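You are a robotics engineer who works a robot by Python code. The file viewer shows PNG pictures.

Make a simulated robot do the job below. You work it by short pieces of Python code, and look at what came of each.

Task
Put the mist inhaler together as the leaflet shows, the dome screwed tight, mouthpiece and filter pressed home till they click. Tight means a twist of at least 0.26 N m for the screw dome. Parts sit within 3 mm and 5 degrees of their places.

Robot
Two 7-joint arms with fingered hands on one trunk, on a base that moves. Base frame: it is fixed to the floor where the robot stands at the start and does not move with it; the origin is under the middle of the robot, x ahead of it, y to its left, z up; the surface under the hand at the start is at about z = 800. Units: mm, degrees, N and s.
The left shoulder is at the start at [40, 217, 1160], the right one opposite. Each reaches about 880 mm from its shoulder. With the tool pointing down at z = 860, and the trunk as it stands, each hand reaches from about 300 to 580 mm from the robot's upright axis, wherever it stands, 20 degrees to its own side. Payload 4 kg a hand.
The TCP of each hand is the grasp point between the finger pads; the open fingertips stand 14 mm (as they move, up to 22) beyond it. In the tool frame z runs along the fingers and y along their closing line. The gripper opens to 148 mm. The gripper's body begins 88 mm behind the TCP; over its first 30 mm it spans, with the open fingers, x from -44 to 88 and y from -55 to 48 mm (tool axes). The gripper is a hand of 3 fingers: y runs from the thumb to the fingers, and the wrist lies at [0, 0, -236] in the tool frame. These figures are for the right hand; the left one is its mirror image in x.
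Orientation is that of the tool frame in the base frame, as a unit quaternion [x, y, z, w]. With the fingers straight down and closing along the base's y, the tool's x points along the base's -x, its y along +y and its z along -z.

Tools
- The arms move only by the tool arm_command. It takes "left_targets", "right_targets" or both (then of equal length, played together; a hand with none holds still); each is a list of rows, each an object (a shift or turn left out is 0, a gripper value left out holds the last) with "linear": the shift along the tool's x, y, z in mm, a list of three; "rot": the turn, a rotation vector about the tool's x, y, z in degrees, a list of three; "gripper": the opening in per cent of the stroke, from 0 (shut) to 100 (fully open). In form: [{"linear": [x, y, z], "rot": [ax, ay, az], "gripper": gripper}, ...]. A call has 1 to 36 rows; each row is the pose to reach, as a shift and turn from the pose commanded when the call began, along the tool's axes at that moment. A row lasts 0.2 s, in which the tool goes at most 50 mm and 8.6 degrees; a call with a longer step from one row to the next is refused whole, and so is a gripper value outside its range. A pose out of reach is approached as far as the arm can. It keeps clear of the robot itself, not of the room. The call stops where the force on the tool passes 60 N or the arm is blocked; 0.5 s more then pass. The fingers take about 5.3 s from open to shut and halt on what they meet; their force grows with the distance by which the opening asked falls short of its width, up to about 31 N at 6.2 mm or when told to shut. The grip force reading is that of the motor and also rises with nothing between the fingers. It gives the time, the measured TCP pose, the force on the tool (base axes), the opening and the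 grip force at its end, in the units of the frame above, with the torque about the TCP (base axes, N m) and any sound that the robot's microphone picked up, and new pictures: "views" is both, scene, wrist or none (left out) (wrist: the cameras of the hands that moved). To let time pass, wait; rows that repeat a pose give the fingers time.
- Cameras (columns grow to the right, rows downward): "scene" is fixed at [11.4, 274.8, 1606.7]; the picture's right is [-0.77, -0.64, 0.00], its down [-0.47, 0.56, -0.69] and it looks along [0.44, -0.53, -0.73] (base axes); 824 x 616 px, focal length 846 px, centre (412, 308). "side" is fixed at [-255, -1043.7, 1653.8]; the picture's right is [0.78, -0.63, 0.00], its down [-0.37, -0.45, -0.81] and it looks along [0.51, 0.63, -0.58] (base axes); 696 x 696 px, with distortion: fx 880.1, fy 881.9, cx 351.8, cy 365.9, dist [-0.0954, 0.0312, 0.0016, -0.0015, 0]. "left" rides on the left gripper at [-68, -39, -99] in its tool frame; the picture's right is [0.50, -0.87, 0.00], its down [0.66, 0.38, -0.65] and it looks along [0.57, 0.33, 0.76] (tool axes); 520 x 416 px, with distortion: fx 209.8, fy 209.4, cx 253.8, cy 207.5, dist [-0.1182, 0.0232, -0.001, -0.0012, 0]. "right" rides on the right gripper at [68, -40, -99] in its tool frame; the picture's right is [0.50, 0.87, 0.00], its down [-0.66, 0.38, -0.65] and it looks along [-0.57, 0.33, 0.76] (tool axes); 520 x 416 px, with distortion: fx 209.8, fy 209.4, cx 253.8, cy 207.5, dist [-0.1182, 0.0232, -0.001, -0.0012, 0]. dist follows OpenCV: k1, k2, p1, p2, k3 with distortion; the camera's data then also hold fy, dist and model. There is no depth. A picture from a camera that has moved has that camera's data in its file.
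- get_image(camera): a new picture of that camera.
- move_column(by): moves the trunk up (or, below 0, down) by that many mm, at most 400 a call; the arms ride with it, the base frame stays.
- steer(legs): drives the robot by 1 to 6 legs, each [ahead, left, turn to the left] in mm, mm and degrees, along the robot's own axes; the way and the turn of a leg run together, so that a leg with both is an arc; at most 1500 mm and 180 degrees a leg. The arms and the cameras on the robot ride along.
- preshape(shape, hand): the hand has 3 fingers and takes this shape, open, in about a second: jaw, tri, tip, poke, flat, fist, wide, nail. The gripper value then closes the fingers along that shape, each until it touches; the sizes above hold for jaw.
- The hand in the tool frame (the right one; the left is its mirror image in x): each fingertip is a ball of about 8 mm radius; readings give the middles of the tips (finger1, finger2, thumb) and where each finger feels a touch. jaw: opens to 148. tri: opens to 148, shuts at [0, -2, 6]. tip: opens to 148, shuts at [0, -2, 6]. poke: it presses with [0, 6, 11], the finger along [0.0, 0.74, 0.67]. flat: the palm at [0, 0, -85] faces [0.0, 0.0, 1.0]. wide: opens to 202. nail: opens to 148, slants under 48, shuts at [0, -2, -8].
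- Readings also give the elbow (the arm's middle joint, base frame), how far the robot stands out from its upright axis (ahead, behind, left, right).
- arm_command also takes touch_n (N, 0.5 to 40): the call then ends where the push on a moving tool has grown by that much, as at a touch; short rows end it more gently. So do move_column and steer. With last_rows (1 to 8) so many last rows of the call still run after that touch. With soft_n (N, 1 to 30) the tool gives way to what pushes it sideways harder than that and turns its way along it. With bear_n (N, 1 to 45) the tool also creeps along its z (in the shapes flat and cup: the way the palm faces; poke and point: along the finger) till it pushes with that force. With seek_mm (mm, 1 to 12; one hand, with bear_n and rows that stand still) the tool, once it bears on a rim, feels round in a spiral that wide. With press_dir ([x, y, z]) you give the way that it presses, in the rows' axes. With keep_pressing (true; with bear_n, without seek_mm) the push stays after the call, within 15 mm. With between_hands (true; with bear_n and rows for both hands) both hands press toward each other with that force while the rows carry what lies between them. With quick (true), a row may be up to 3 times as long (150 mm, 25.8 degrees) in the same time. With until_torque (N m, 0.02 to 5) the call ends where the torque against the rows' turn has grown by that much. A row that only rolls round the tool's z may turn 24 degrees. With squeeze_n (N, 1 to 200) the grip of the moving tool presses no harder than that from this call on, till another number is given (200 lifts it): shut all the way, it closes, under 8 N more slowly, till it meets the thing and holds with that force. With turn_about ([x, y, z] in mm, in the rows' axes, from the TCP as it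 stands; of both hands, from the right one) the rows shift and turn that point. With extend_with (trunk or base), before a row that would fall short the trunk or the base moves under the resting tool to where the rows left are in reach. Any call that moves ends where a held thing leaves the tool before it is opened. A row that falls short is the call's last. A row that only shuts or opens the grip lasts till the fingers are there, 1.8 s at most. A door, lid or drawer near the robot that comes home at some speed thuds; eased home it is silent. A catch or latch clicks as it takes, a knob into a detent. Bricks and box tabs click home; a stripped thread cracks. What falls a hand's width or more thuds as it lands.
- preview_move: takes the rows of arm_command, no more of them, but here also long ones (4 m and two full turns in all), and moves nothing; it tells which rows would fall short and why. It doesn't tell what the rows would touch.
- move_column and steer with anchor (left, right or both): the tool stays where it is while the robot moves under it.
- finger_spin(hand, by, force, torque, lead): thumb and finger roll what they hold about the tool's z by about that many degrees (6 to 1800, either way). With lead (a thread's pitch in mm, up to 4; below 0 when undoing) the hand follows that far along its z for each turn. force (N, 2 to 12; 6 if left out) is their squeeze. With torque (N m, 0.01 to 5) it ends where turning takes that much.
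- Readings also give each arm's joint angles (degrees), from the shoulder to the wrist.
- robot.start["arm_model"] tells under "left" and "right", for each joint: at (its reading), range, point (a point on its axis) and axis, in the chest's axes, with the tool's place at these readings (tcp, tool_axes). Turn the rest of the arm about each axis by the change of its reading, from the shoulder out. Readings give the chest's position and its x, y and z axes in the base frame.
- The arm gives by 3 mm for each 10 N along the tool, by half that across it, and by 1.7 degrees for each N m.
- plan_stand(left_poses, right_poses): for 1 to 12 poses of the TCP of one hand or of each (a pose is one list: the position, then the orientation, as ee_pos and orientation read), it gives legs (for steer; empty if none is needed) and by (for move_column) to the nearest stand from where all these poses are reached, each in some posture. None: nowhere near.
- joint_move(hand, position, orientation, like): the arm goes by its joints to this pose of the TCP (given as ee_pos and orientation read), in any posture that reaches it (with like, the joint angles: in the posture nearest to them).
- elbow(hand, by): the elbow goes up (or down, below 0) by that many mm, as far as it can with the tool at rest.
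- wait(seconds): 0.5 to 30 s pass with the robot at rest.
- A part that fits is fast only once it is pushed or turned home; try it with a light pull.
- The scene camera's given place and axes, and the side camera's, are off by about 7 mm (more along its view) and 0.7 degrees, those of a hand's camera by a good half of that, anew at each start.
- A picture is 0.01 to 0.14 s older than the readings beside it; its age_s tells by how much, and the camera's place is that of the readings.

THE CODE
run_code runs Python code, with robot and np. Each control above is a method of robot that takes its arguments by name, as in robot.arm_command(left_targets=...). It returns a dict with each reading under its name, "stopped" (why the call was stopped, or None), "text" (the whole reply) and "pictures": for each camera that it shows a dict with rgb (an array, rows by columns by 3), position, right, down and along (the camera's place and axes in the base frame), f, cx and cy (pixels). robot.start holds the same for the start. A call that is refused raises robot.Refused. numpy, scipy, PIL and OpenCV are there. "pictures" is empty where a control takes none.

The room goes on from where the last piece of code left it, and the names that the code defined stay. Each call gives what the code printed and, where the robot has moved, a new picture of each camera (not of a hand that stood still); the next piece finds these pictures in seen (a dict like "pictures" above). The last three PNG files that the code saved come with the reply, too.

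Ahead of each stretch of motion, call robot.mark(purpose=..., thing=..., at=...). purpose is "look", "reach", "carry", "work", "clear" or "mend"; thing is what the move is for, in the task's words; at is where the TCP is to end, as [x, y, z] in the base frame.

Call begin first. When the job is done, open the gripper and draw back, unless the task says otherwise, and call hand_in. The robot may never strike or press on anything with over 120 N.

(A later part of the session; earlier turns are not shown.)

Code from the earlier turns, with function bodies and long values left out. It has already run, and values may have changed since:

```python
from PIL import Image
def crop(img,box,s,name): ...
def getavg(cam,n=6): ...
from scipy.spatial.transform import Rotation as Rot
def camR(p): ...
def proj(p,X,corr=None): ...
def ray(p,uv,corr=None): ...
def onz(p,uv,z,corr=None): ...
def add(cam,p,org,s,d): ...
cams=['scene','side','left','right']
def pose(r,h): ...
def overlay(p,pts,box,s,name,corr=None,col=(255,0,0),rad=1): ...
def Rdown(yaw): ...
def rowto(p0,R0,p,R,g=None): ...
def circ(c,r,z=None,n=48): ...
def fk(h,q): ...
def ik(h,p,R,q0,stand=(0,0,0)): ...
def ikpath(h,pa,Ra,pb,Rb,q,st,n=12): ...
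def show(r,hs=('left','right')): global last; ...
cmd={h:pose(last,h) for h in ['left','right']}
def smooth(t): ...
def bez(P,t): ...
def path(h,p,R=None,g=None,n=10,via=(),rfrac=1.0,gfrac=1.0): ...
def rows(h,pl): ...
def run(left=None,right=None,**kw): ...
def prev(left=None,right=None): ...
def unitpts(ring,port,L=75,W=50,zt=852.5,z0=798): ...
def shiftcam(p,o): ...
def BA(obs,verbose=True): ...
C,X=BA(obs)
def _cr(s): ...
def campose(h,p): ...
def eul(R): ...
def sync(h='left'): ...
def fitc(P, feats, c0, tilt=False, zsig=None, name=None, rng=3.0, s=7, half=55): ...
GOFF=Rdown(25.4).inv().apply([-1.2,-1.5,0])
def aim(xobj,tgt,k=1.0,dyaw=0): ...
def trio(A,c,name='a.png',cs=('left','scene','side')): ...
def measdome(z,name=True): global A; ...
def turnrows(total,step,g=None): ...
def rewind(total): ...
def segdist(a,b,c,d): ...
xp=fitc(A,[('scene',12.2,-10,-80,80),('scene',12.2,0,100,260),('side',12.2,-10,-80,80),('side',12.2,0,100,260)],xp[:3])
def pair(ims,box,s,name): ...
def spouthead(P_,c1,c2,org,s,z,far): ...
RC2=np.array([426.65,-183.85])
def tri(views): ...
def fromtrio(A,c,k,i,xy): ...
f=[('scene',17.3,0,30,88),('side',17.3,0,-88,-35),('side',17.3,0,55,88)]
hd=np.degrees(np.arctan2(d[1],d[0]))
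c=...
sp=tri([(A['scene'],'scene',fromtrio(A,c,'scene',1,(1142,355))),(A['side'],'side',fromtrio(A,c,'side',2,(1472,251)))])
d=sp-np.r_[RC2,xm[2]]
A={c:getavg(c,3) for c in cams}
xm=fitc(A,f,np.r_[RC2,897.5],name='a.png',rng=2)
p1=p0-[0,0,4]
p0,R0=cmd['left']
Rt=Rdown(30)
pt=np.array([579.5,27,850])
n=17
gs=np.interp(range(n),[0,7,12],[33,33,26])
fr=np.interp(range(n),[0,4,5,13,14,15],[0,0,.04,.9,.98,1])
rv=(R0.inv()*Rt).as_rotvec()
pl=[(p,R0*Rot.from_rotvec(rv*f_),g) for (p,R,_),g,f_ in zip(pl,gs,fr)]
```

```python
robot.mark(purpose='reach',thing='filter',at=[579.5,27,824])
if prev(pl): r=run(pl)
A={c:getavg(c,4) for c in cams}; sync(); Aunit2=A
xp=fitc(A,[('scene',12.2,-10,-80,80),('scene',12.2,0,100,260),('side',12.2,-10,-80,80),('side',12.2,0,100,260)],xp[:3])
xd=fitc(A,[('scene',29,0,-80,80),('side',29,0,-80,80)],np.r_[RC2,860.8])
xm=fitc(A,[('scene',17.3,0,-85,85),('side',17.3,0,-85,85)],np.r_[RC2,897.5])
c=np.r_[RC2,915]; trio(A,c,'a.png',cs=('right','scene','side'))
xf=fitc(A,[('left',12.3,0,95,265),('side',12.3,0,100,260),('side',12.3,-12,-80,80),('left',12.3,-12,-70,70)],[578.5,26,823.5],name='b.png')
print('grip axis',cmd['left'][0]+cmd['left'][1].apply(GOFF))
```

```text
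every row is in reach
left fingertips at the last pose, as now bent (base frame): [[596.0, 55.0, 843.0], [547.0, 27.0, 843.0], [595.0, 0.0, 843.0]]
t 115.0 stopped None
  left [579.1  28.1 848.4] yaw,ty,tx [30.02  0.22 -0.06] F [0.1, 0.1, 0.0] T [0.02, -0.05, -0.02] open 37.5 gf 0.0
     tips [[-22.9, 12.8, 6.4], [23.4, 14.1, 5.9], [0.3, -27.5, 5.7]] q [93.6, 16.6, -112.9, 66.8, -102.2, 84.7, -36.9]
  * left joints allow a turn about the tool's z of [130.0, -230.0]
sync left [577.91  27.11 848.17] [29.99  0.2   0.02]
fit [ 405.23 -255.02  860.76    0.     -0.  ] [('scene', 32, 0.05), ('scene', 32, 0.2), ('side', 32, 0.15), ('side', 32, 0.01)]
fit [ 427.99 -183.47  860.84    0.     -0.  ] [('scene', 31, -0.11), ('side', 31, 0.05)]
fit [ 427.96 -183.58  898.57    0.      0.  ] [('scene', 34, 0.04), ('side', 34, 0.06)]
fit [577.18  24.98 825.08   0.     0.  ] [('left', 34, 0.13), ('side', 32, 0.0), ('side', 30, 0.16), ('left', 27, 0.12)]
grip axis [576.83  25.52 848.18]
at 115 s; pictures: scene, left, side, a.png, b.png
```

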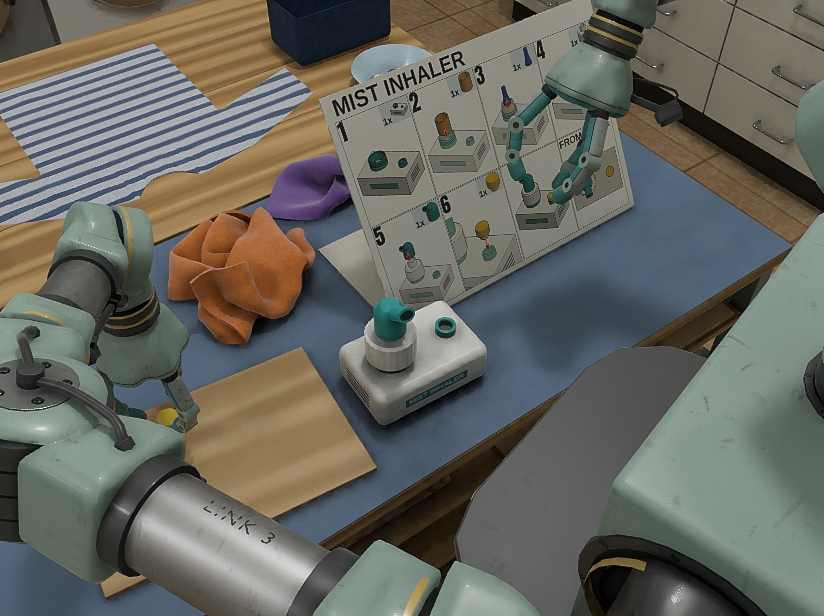

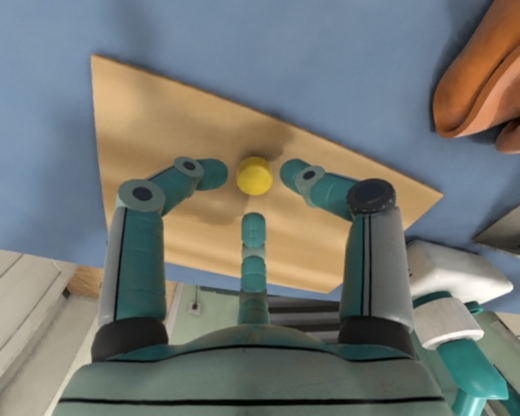

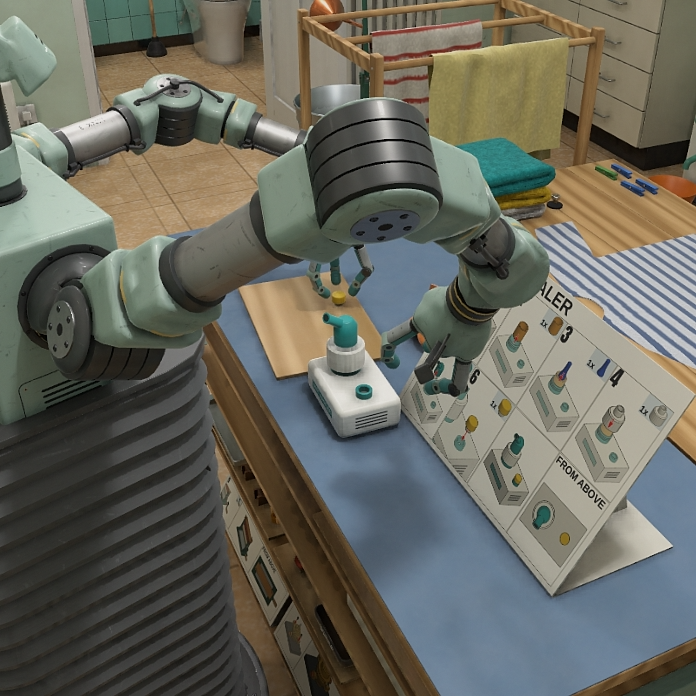

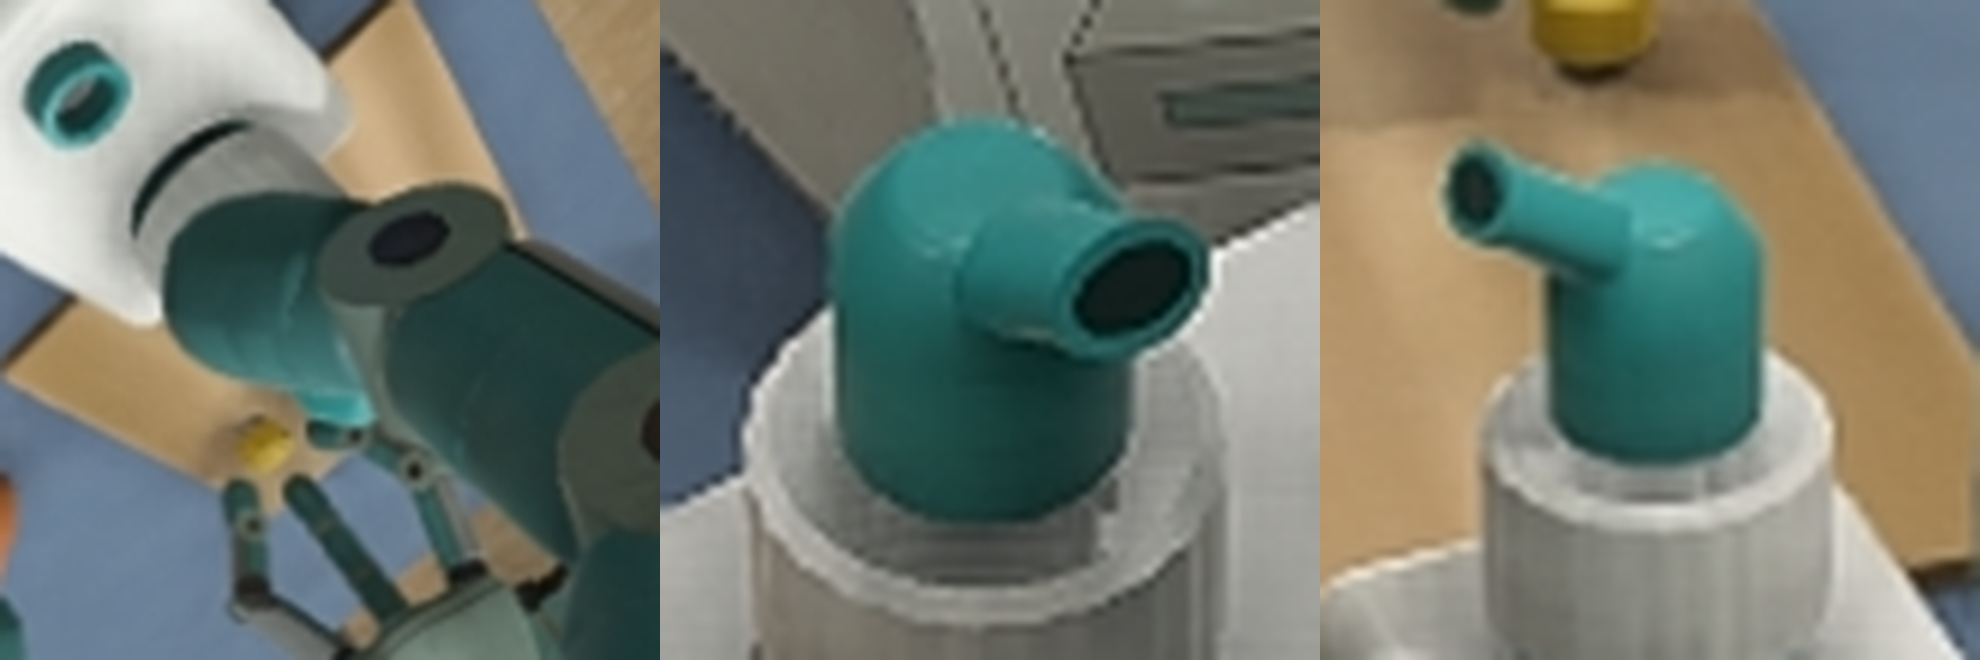

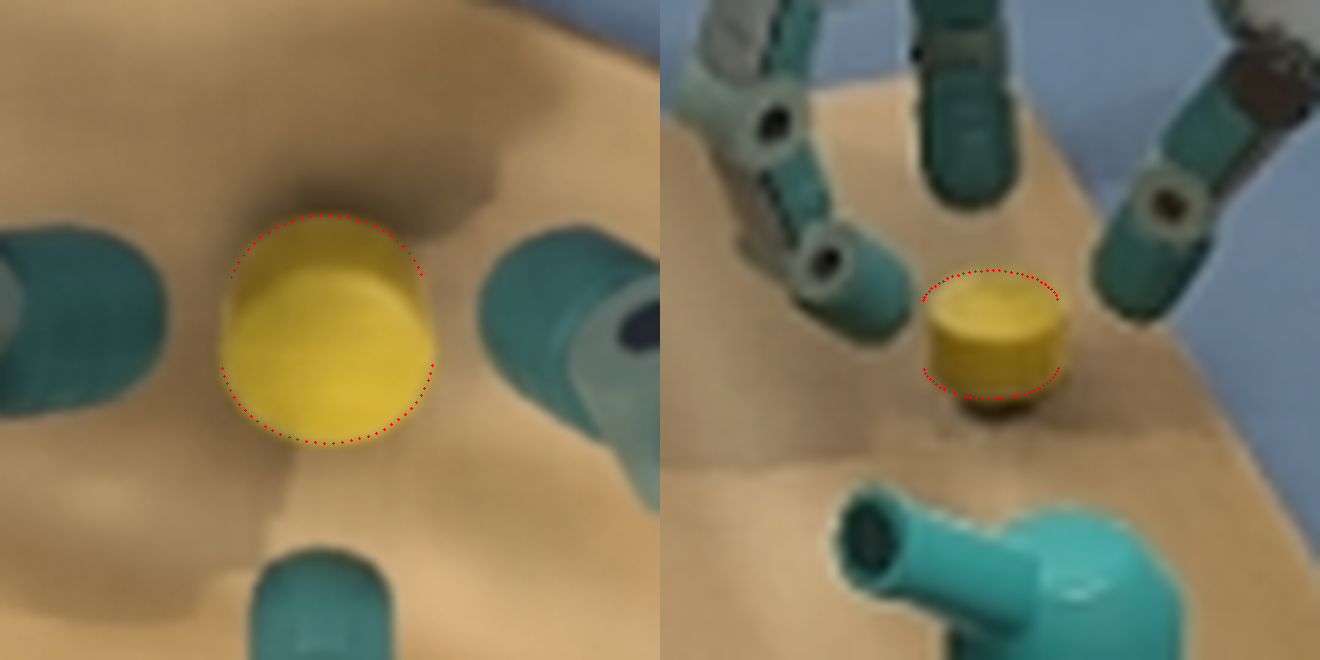

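```python
sp=tri([(A['scene'],'scene',fromtrio(A,c,'scene',1,(1133,290))),(A['side'],'side',fromtrio(A,c,'side',2,(1477,192)))])
d=sp-xm[:3]; print('spout',d,np.degrees(np.arctan2(d[1],d[0])),'front',np.degrees(np.arctan2(*(xp-xd)[[1,0]]))+270)
RC3=xd[:2].copy(); PT=xp[:3].copy()
pt=np.r_[xf[:2]+[0.4,0.1],823.7]-Rt.apply(GOFF)
r=run(path('left',pt,Rt,22.5,5,via=[pt+[0,0,14]]))
A={c:getavg(c,3) for c in ['left','side','scene']}; sync()
xf1=fitc(A,[('left',12.3,0,95,265),('left',12.3,-12,-70,70)],xf[:3],name='b.png',zsig=0.03)
print('grip axis',cmd['left'][0]+cmd['left'][1].apply(GOFF)); trio(A,xf[:3],'a.png',cs=('left','side'))
```

```text
spout [-30.24   7.76  50.81] 165.60314009049463 front 162.35909128979694
t 116.6 stopped None
  left [580.8  28.1 823.8] yaw,ty,tx [30.02 -0.36 -0.02] F [0.3, -0.6, 0.7] T [-0.03, 0.01, 0.0] open 33.2 gf 0.1
     tips [[-20.8, 12.5, 5.6], [20.8, 13.1, 5.6], [0.0, -25.0, 6.0]] q [91.2, 16.1, -113.0, 65.8, -103.2, 82.2, -35.7]
  * left joints allow a turn about the tool's z of [130.0, -230.0]
sync left [580.7   26.61 823.77] [29.98 -0.32 -0.05]
fit [579.27  25.76 825.08  -0.     0.  ] [('left', 34, 0.07), ('left', 24, 0.08)]
grip axis [579.62  25.02 823.76]
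at 117 s; pictures: scene, left, side, b.png, a.png
```

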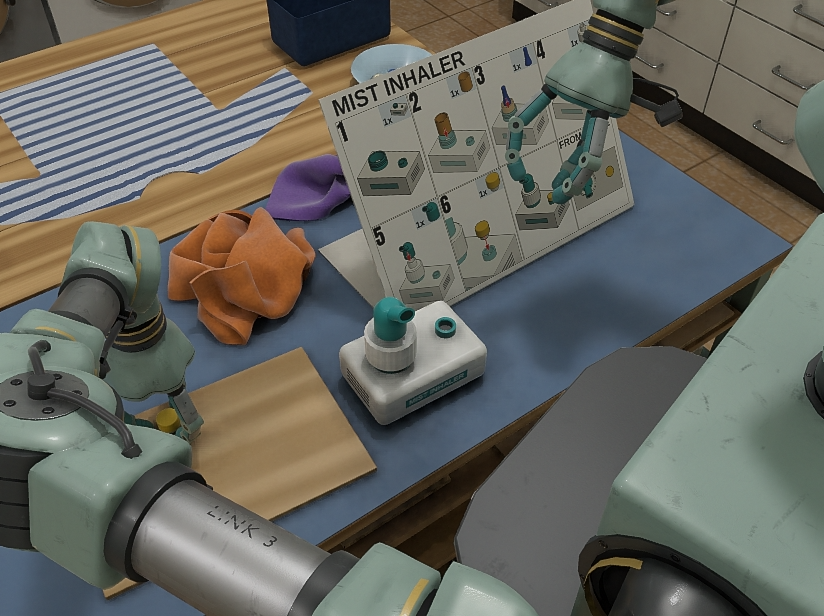

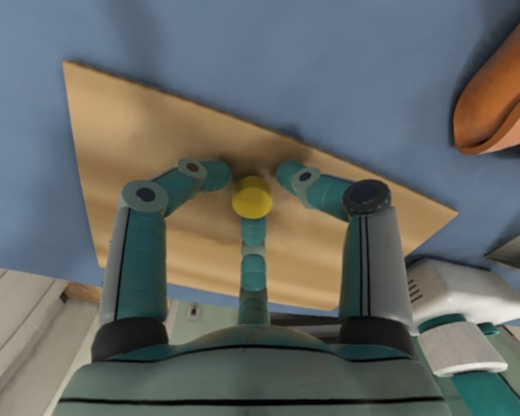

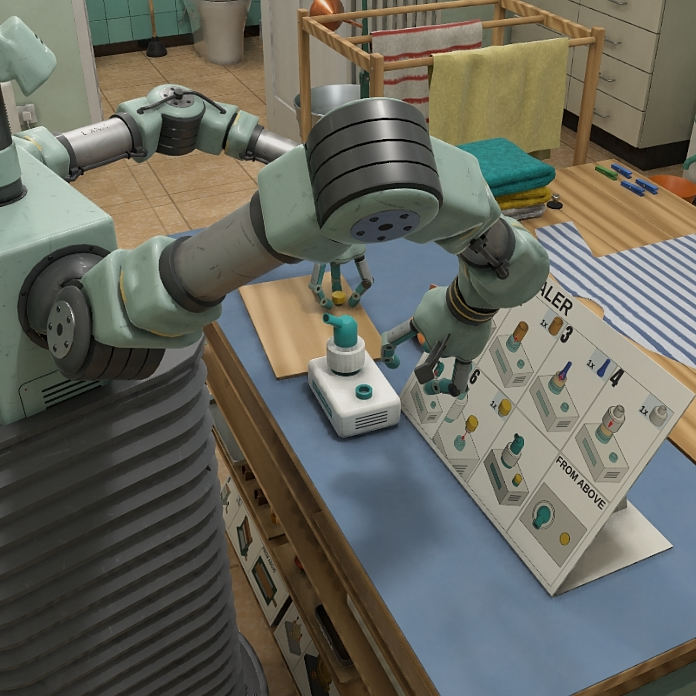

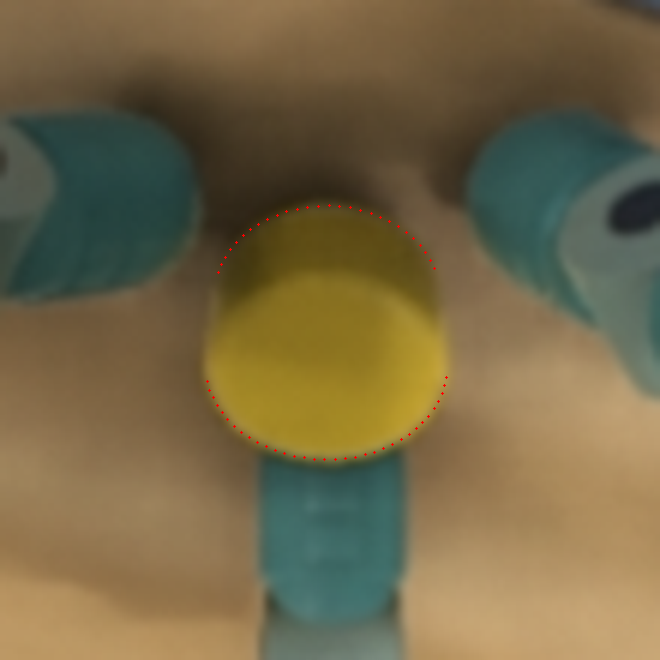

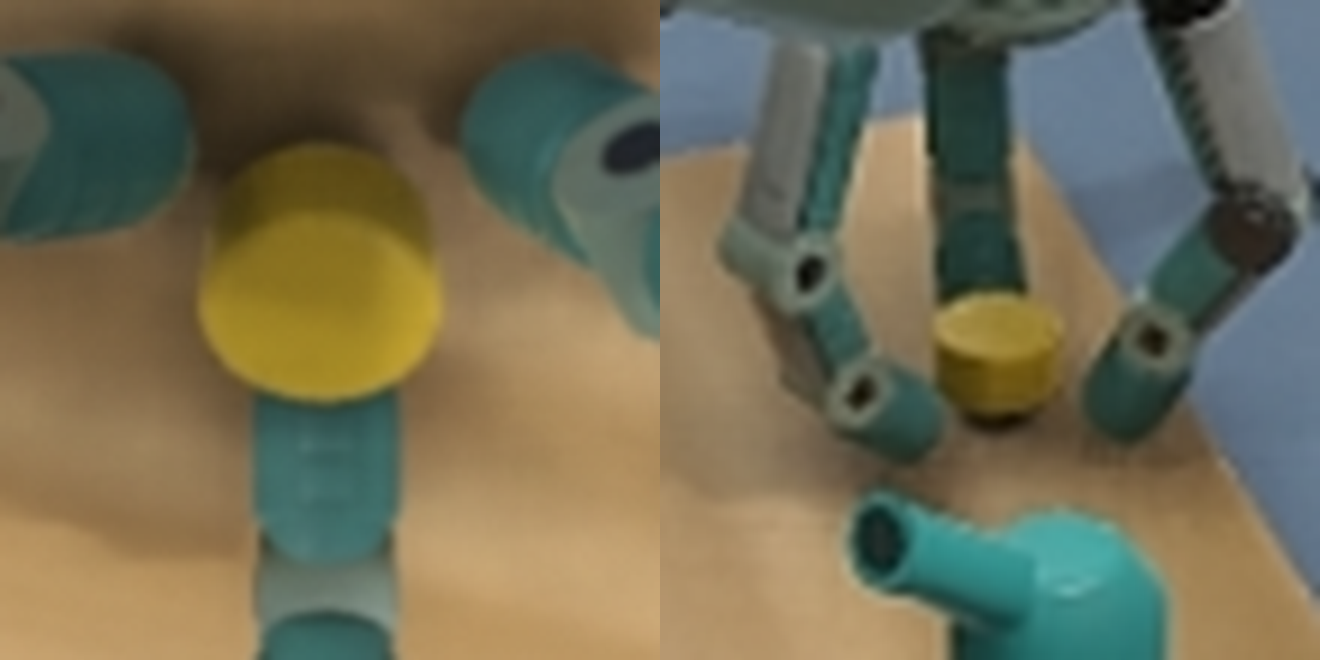

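```python
p0,R0=cmd['left']; p1=p0+[-0.3,0.5,4]
r=run([(p0+(p1-p0)*0.6,R0,None),(p1,R0,20.3),(p1,R0,20.3)])
A={c:getavg(c,3) for c in ['left','side']}; sync()
xf1=fitc(A,[('left',12.3,0,95,265),('left',12.3,-12,-70,70)],xf1[:3],zsig=0.03)
ga=cmd['left'][0]+cmd['left'][1].apply(GOFF); print('grip axis',ga); trio(A,xf[:3],'a.png',cs=('left','side'))
if np.linalg.norm((ga-xf1[:3])[:2])<1.5 and 826.5<ga[2]<829.5:
    p0,R0=cmd['left']
    r=run([(p0,R0,0)]*2,squeeze_n=7)
    A={c:getavg(c,3) for c in ['left','side']}; sync(); trio(A,xf[:3],'b.png',cs=('left','side'))
```

```text
t 117.5 stopped None
  left [579.1  27.8 827.2] yaw,ty,tx [30.02 -0.36 -0.02] F [-0.7, 0.0, 0.9] T [0.01, 0.0, -0.02] open 29.1 gf 0.1
     tips [[-19.3, 10.9, 5.2], [19.3, 10.5, 6.0], [-0.6, -22.9, 6.0]] q [91.5, 16.3, -113.0, 66.1, -103.1, 82.4, -35.8]
  * left joints allow a turn about the tool's z of [130.0, -230.0]
sync left [580.4   27.51 828.58] [30.02 -0.38 -0.02]
fit [579.02  25.3  825.08   0.     0.  ] [('left', 34, 0.46), ('left', 23, 0.59)]
grip axis [579.33  25.92 828.58]
t 118.7 stopped None
  left [579.1  27.9 827.1] yaw,ty,tx [30.02 -0.36 -0.02] F [0.2, -0.6, -0.6] T [0.0, 0.01, -0.04] open 20.4 gf 7.0
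     tips [[-15.8, 8.7, 6.1], [14.9, 8.4, 6.0], [0.1, -17.5, 6.2]] q [91.5, 16.3, -113.0, 66.1, -103.1, 82.4, -35.8]
  * left_mean force [-0.06, 0.15, 0.36]
  * left_touch [[-10.8, 6.2, 6.1], [10.2, 5.9, 6.7], [-0.7, -11.8, 5.6]]
  * right_mean force [0.34, 0.08, -0.08]
  * left joints allow a turn about the tool's z of [130.0, -230.0]
sync left [580.4   27.6  828.48] [30.03 -0.38 -0.02]
at 119 s; pictures: scene, left, side, a.png, b.png
```

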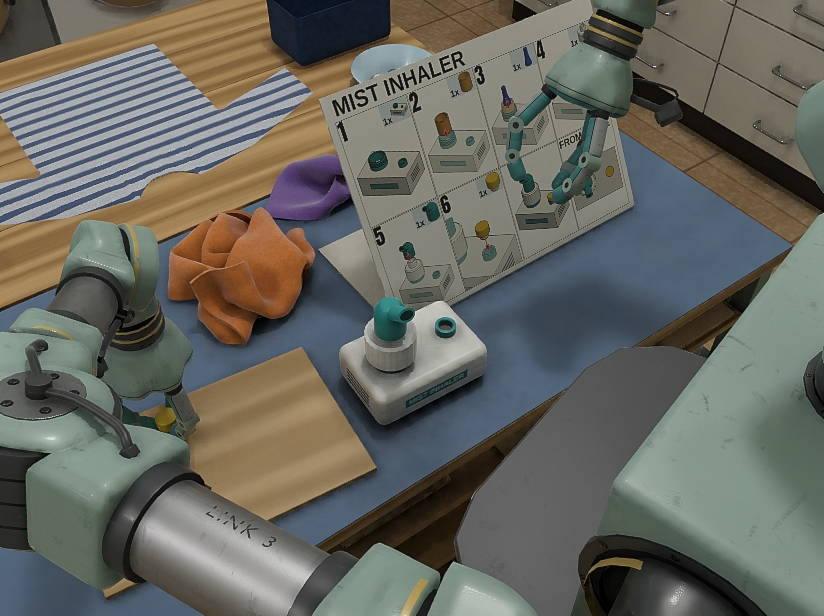

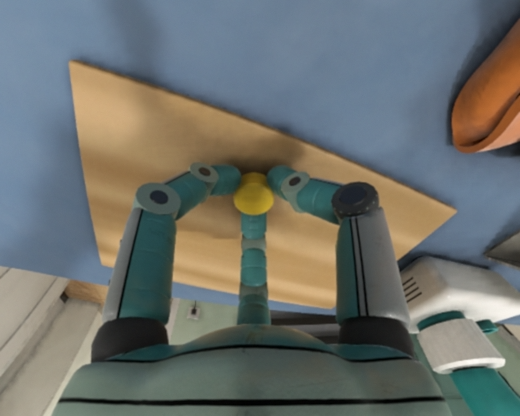

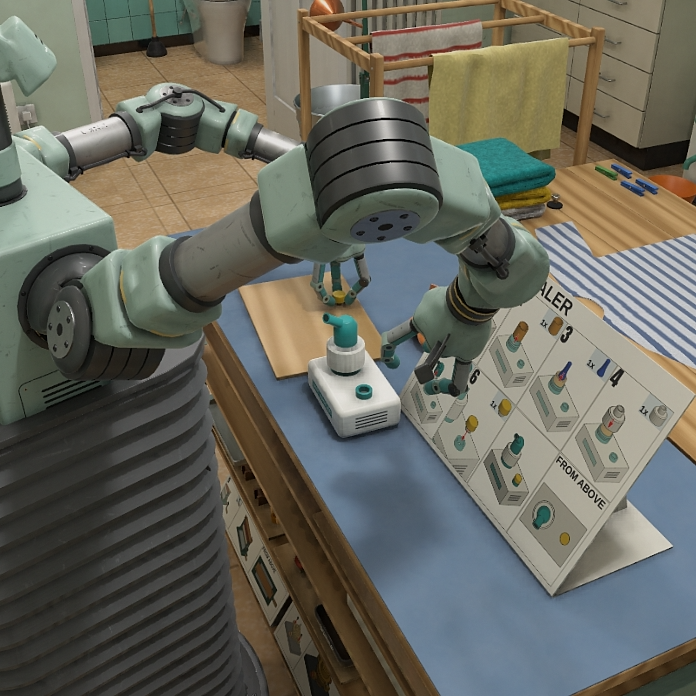

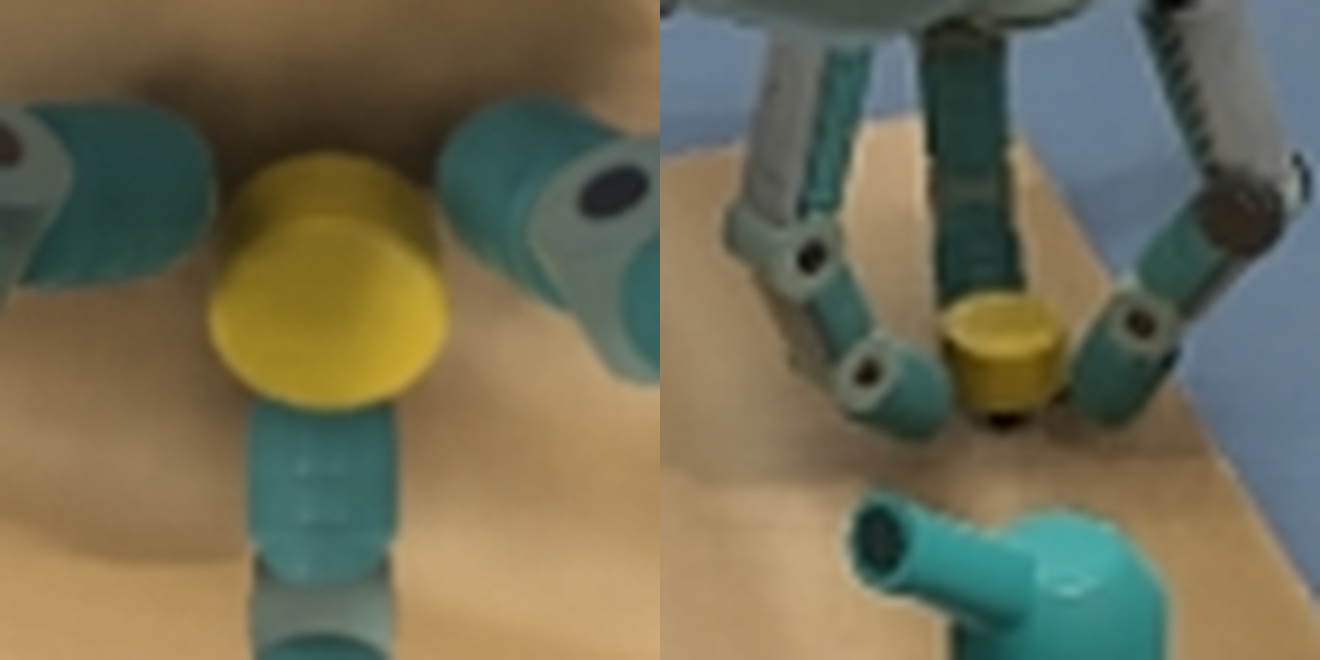

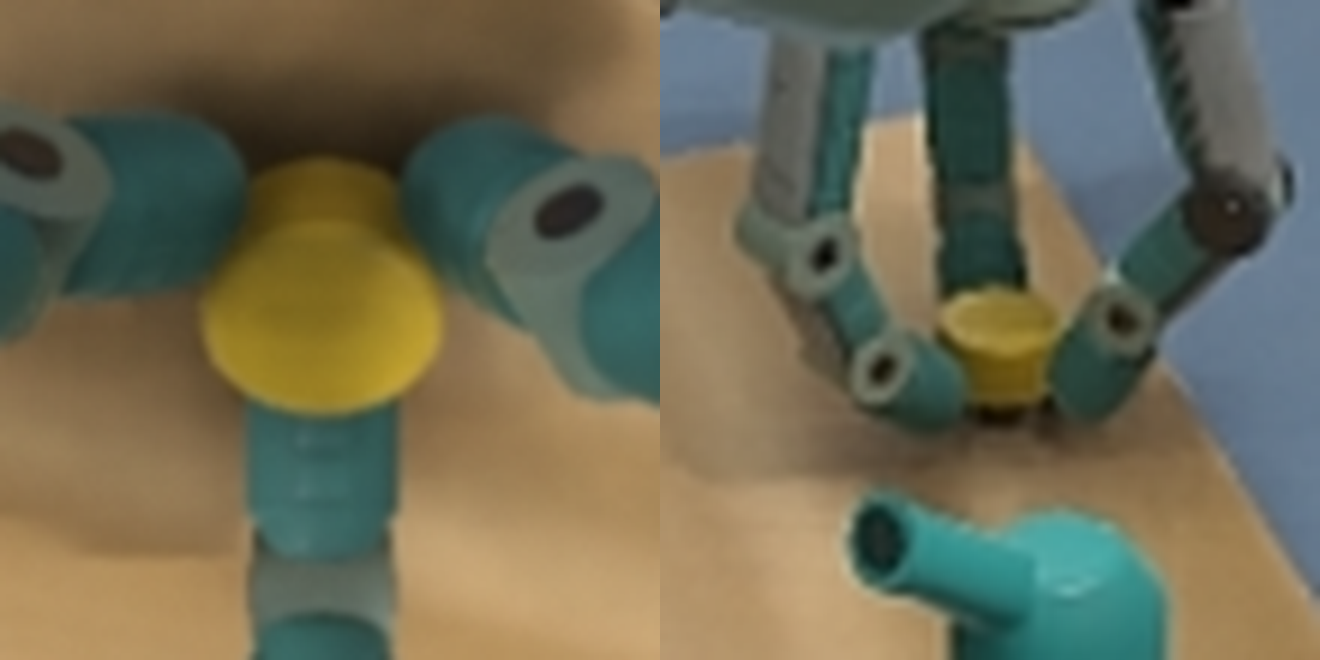

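```python
Af0=A
p0,R0=cmd['left']; Rt=Rdown(-17); pt=np.r_[PT[:2]+[1.2,1.0],897]
n=24
pl=path('left',pt,Rt,None,n,via=[p0+[0,0,110],p0+[-50,-60,200],pt+[10,15,190],pt+[0,0,120],pt+[0,0,45]],rfrac=0.62)
pl=[(p,R,0) for p,R,g in pl]
print(np.array([np.r_[p,eul(R)[0]] for p,R,g in pl]).round(), max(np.linalg.norm(a[0]-b[0]) for a,b in zip(pl,pl[1:])))
prev(pl)
```

```text
[[ 580.   28.  832.   29.]
 [ 580.   27.  841.   28.]
 [ 579.   26.  856.   25.]
 [ 576.   22.  876.   22.]
 [ 571.   15.  898.   18.]
 [ 562.    2.  923.   13.]
 [ 550.  -16.  948.    9.]
 [ 535.  -40.  972.    4.]
 [ 516.  -70.  992.   -1.]
 [ 496. -102. 1008.   -5.]
 [ 476. -135. 1019.   -9.]
 [ 458. -167. 1022.  -12.]
 [ 442. -194. 1019.  -15.]
 [ 429. -216. 1011.  -17.]
 [ 420. -231.  997.  -17.]
 [ 413. -242.  981.  -17.]
 [ 410. -248.  964.  -17.]
 [ 408. -252.  947.  -17.]
 [ 407. -253.  932.  -17.]
 [ 407. -254.  919.  -17.]
 [ 406. -254.  909.  -17.]
 [ 406. -254.  902.  -17.]
 [ 406. -254.  898.  -17.]
 [ 406. -254.  897.  -17.]] 41.38318184628286
every row is in reach
left fingertips at the last pose, as now bent (base frame): [[424.0, -250.0, 892.0], [394.0, -241.0, 892.0], [401.0, -271.0, 892.0]]
at 119 s; pictures: scene, side
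```

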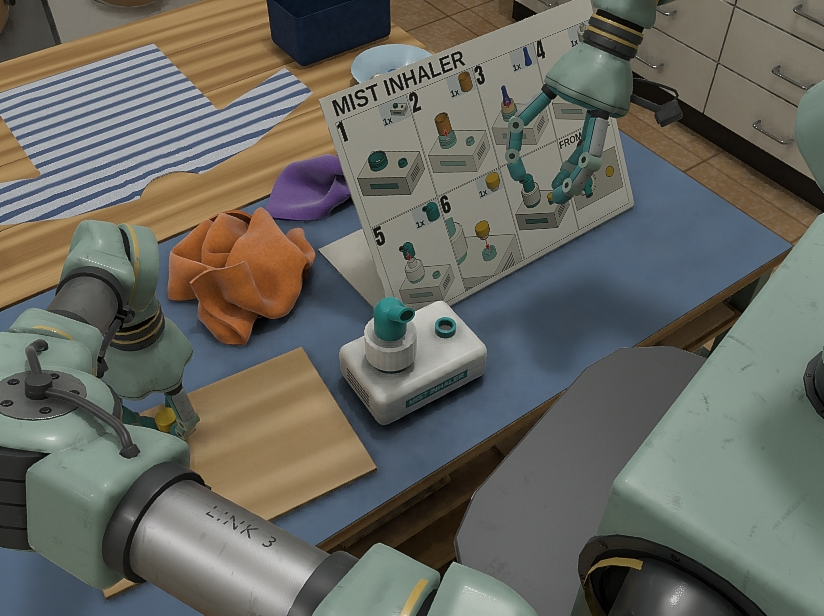

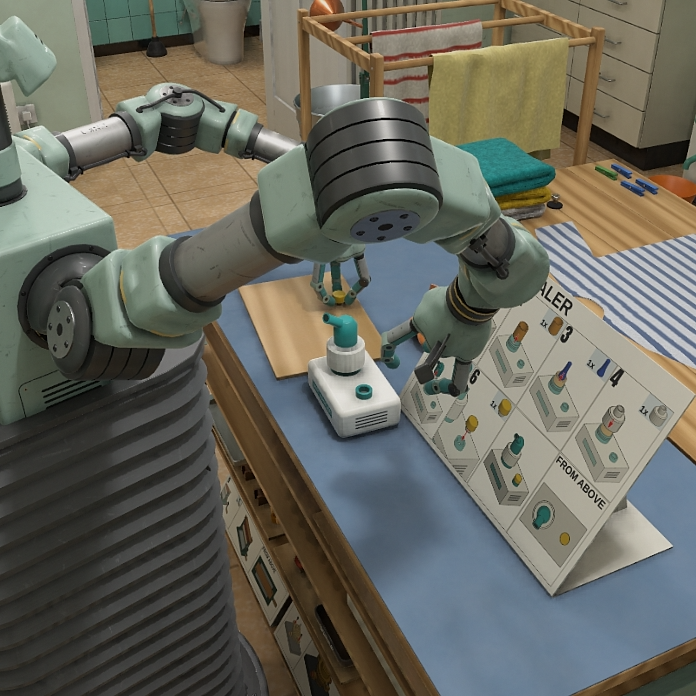

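```python
robot.mark(purpose='carry',thing='filter',at=list(pt-[0,0,20]))
r=run(pl,squeeze_n=28)
A={c:getavg(c,4) for c in cams}; sync()
c=np.r_[PT[:2],875]; trio(A,c,'a.png'); trio(A,c,'c.png',cs=('right',))
ff=[('left',12.3,0,95,265),('left',12.3,-12,-40,40),('side',12.3,0,100,260),('scene',12.3,0,100,260)]
xf=fitc(A,ff,cmd['left'][0]+[-1.2,-1,-2.5],name='b.png',rng=2.5)
print(PT-xf[:3])
```

```text
t 123.9 stopped None
  left [ 405.4 -253.8  897.1] yaw,ty,tx [-17.02  -0.06  -0.36] F [0.0, -0.1, 0.7] T [-0.02, 0.02, 0.02] open 21.3 gf 28.0
     tips [[-16.0, 7.6, 4.7], [14.1, 9.0, 5.1], [0.5, -16.6, 4.7]] q [100.3, -13.3, -107.9, 77.9, -100.6, 85.9, -44.2]
  * left_touch [[-11.3, 6.0, 4.9], [9.6, 6.2, 4.5], [0.5, -12.2, 4.5]]
  * left joints allow a turn about the tool's z of [120.0, -240.0]
sync left [ 407.34 -254.96  898.03] [-17.03  -0.12  -0.25]
fit [ 405.99 -255.19  897.15    0.      0.  ] [('left', 34, 0.24), ('left', 16, 0.34), ('side', 27, -0.17), ('scene', 15, -0.06)]
[ -0.75   0.17 -36.39]
at 124 s; pictures: scene, left, side, a.png, c.png, b.png
```

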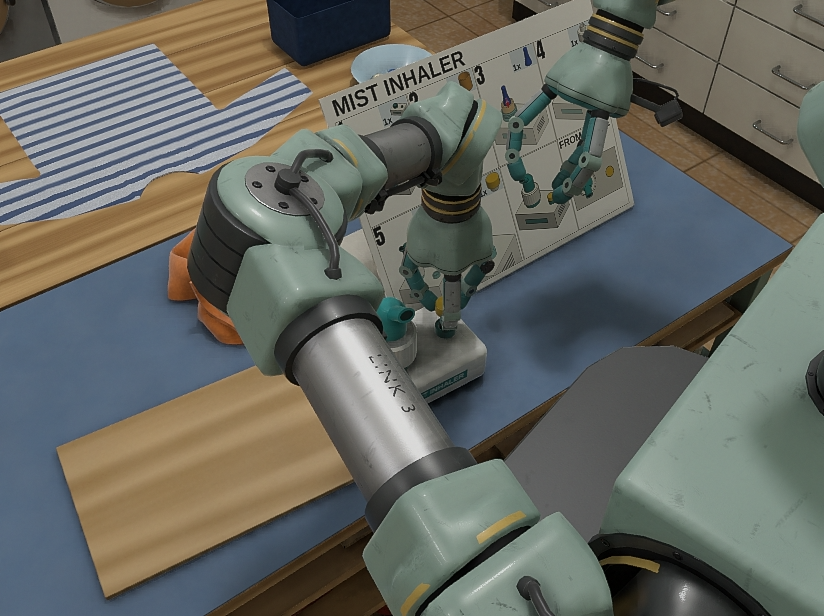

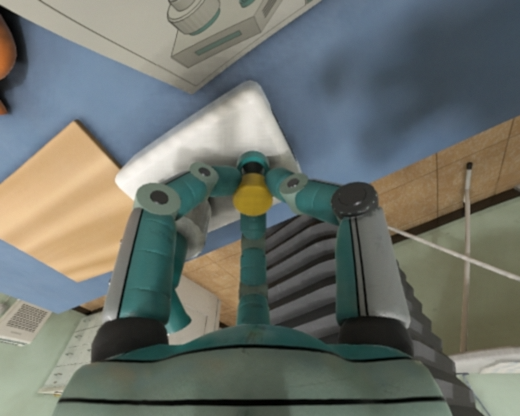

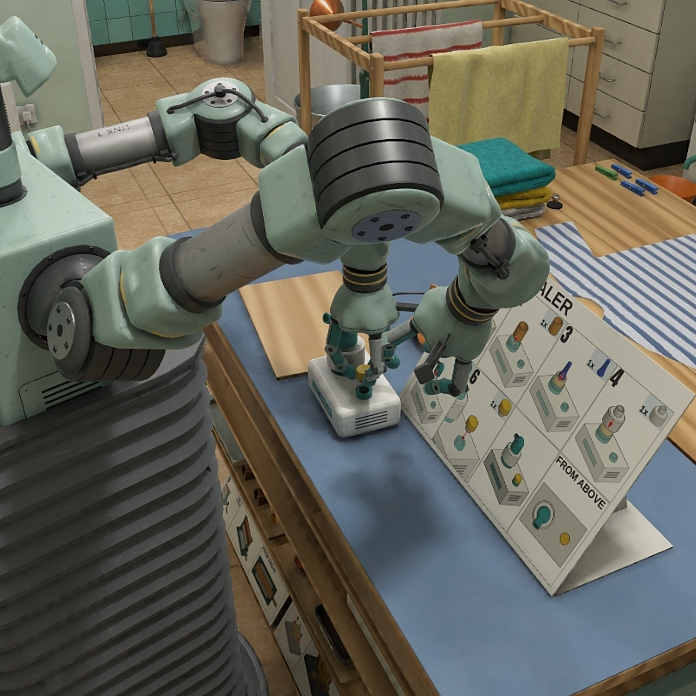

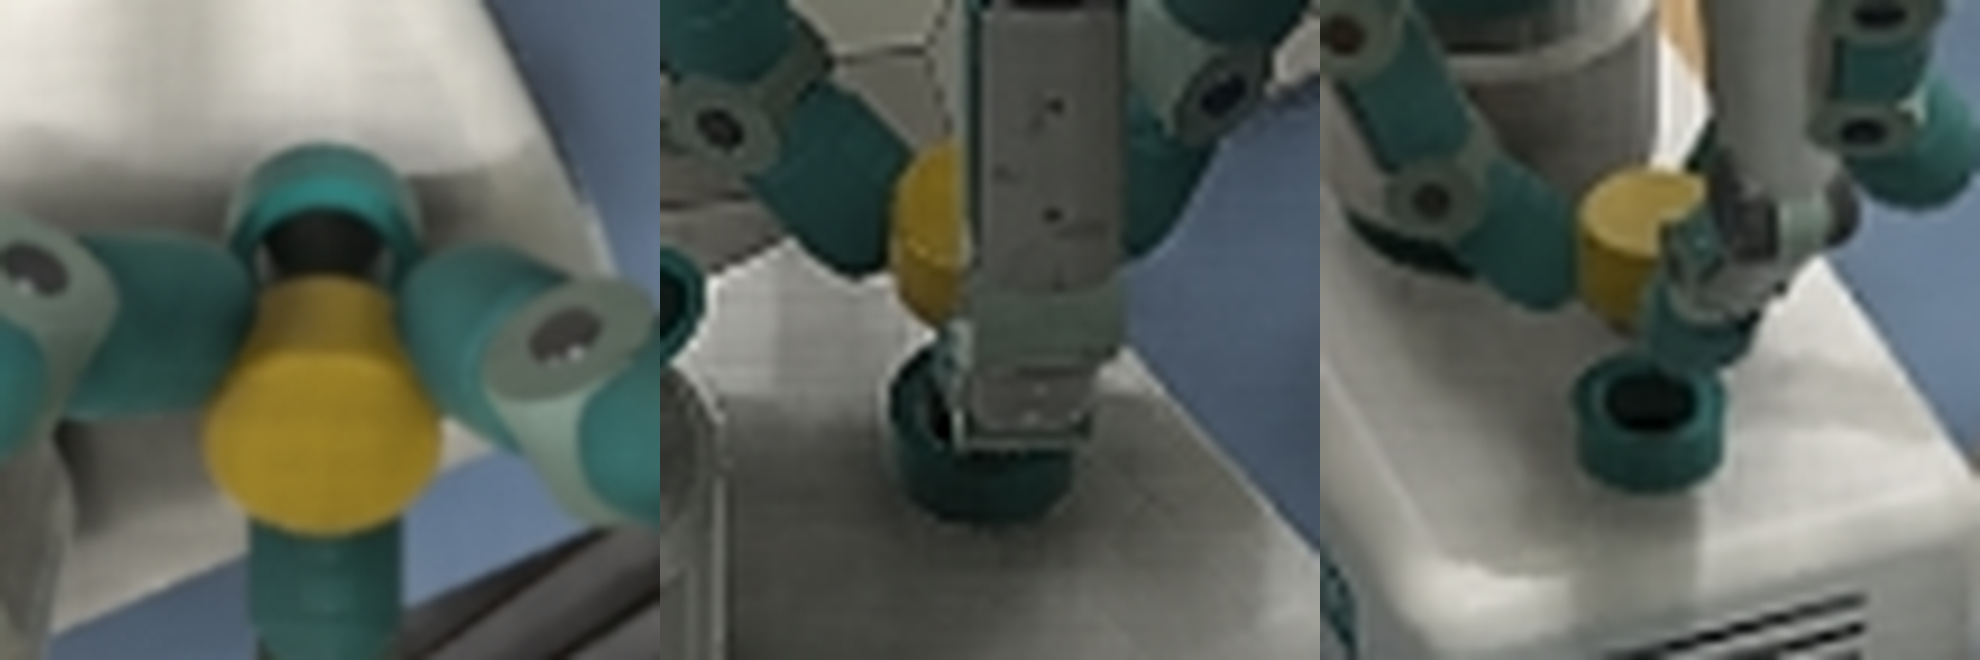

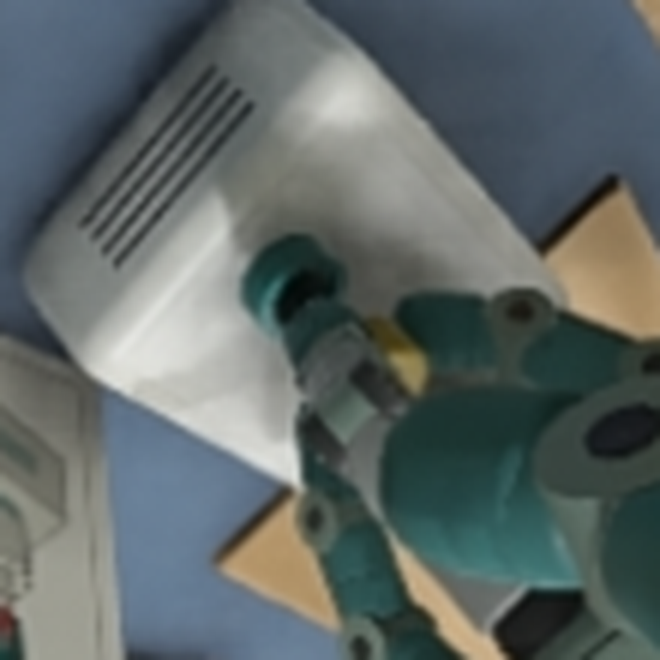

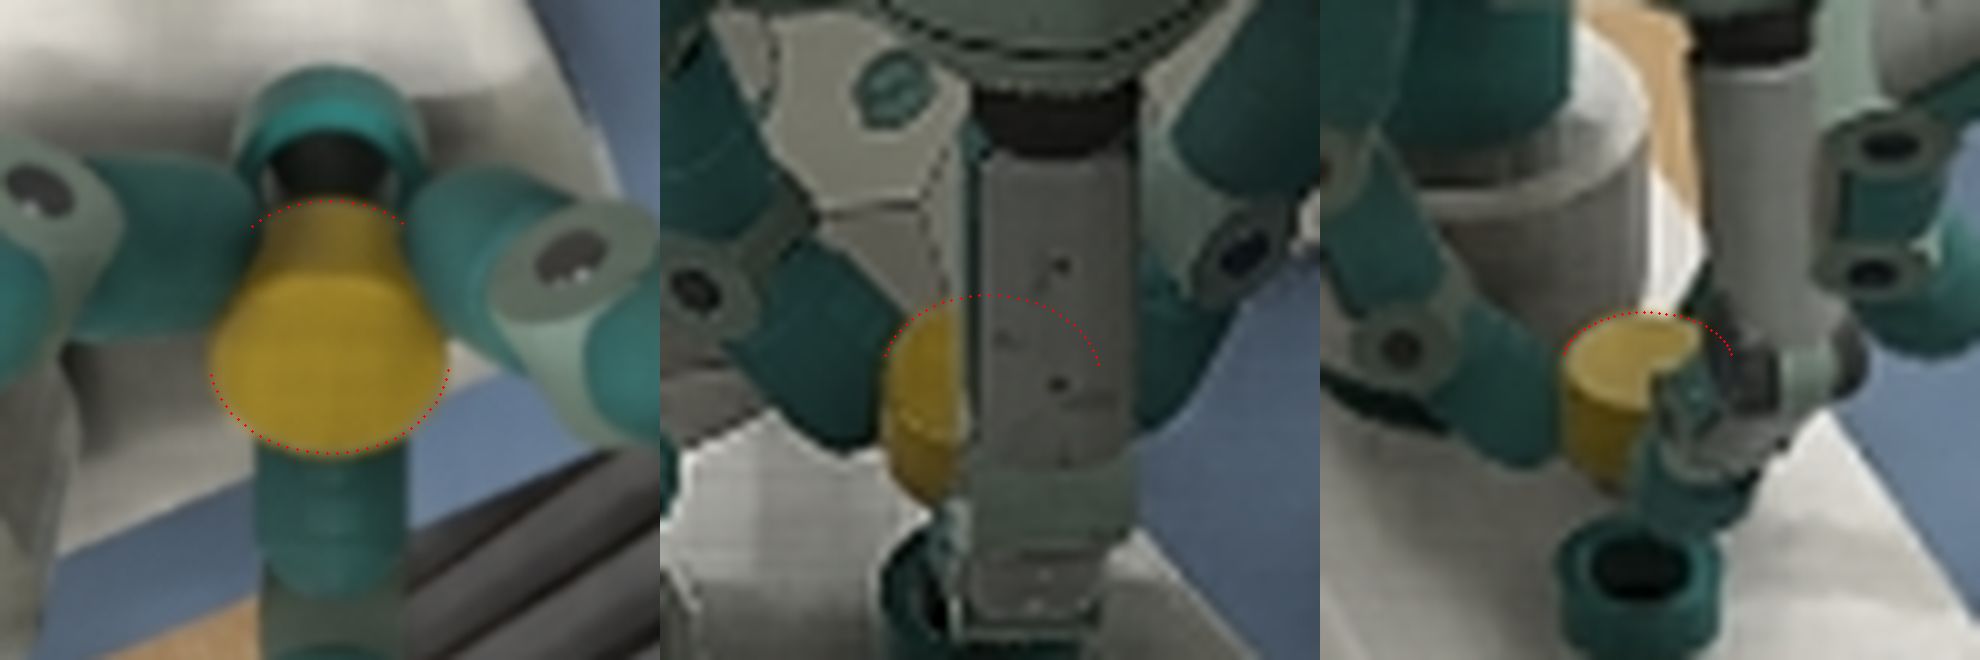

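```python
A={c:getavg(c,10) for c in cams}; Af1=A
pair([Af0['left'],A['left']],(225,160,283,225),14,'a.png')
fl=[('left',12.4,0,85,275),('left',12.4,-12.3,-35,35),('left',12.2,0,-45,45)]
x_=fitc(Af0,fl,[579,25.5,826],tilt=True,zsig=0.1,rng=2)
x_=fitc(Aunit2,fl,[577.2,25,825],tilt=True,zsig=0.1,rng=2)
x_=fitc(A,fl,xf[:3],tilt=True,zsig=0.1,rng=2,name='b.png',half=30)
m=proj(A['side'],xf[:3]-[0,0,15],C['side'])[0].round().astype(int); m2=proj(A['scene'],xf[:3]-[0,0,15],C['scene'])[0].round().astype(int)
pts=np.vstack([circ(xf[:3],12.4),circ(xf[:3],12.4,xf[2]-12.3),circ(xf[:3],7,xf[2]-21,24)])
Image.fromarray(np.hstack([overlay(A['side'],pts,(m[0]-20,m[1]-20,m[0]+20,m[1]+20),22,None,C['side'],rad=2),overlay(A['scene'],pts,(m2[0]-20,m2[1]-20,m2[0]+20,m2[1]+20),22,None,C['scene'],rad=2)])).save('c.png')
```

```text
fit [579.24  25.95 826.01   0.16   2.51] [('left', 38, 0.11), ('left', 14, 0.28), ('left', 18, -0.04)]
fit [576.89  24.83 825.     1.84  -1.07] [('left', 38, -0.03), ('left', 14, -0.02), ('left', 18, 0.03)]
fit [ 405.85 -254.84  897.15   -1.97    0.12] [('left', 38, -0.05), ('left', 14, 0.33), ('left', 17, -0.08)]
at 124 s; pictures: a.png, b.png, c.png
```

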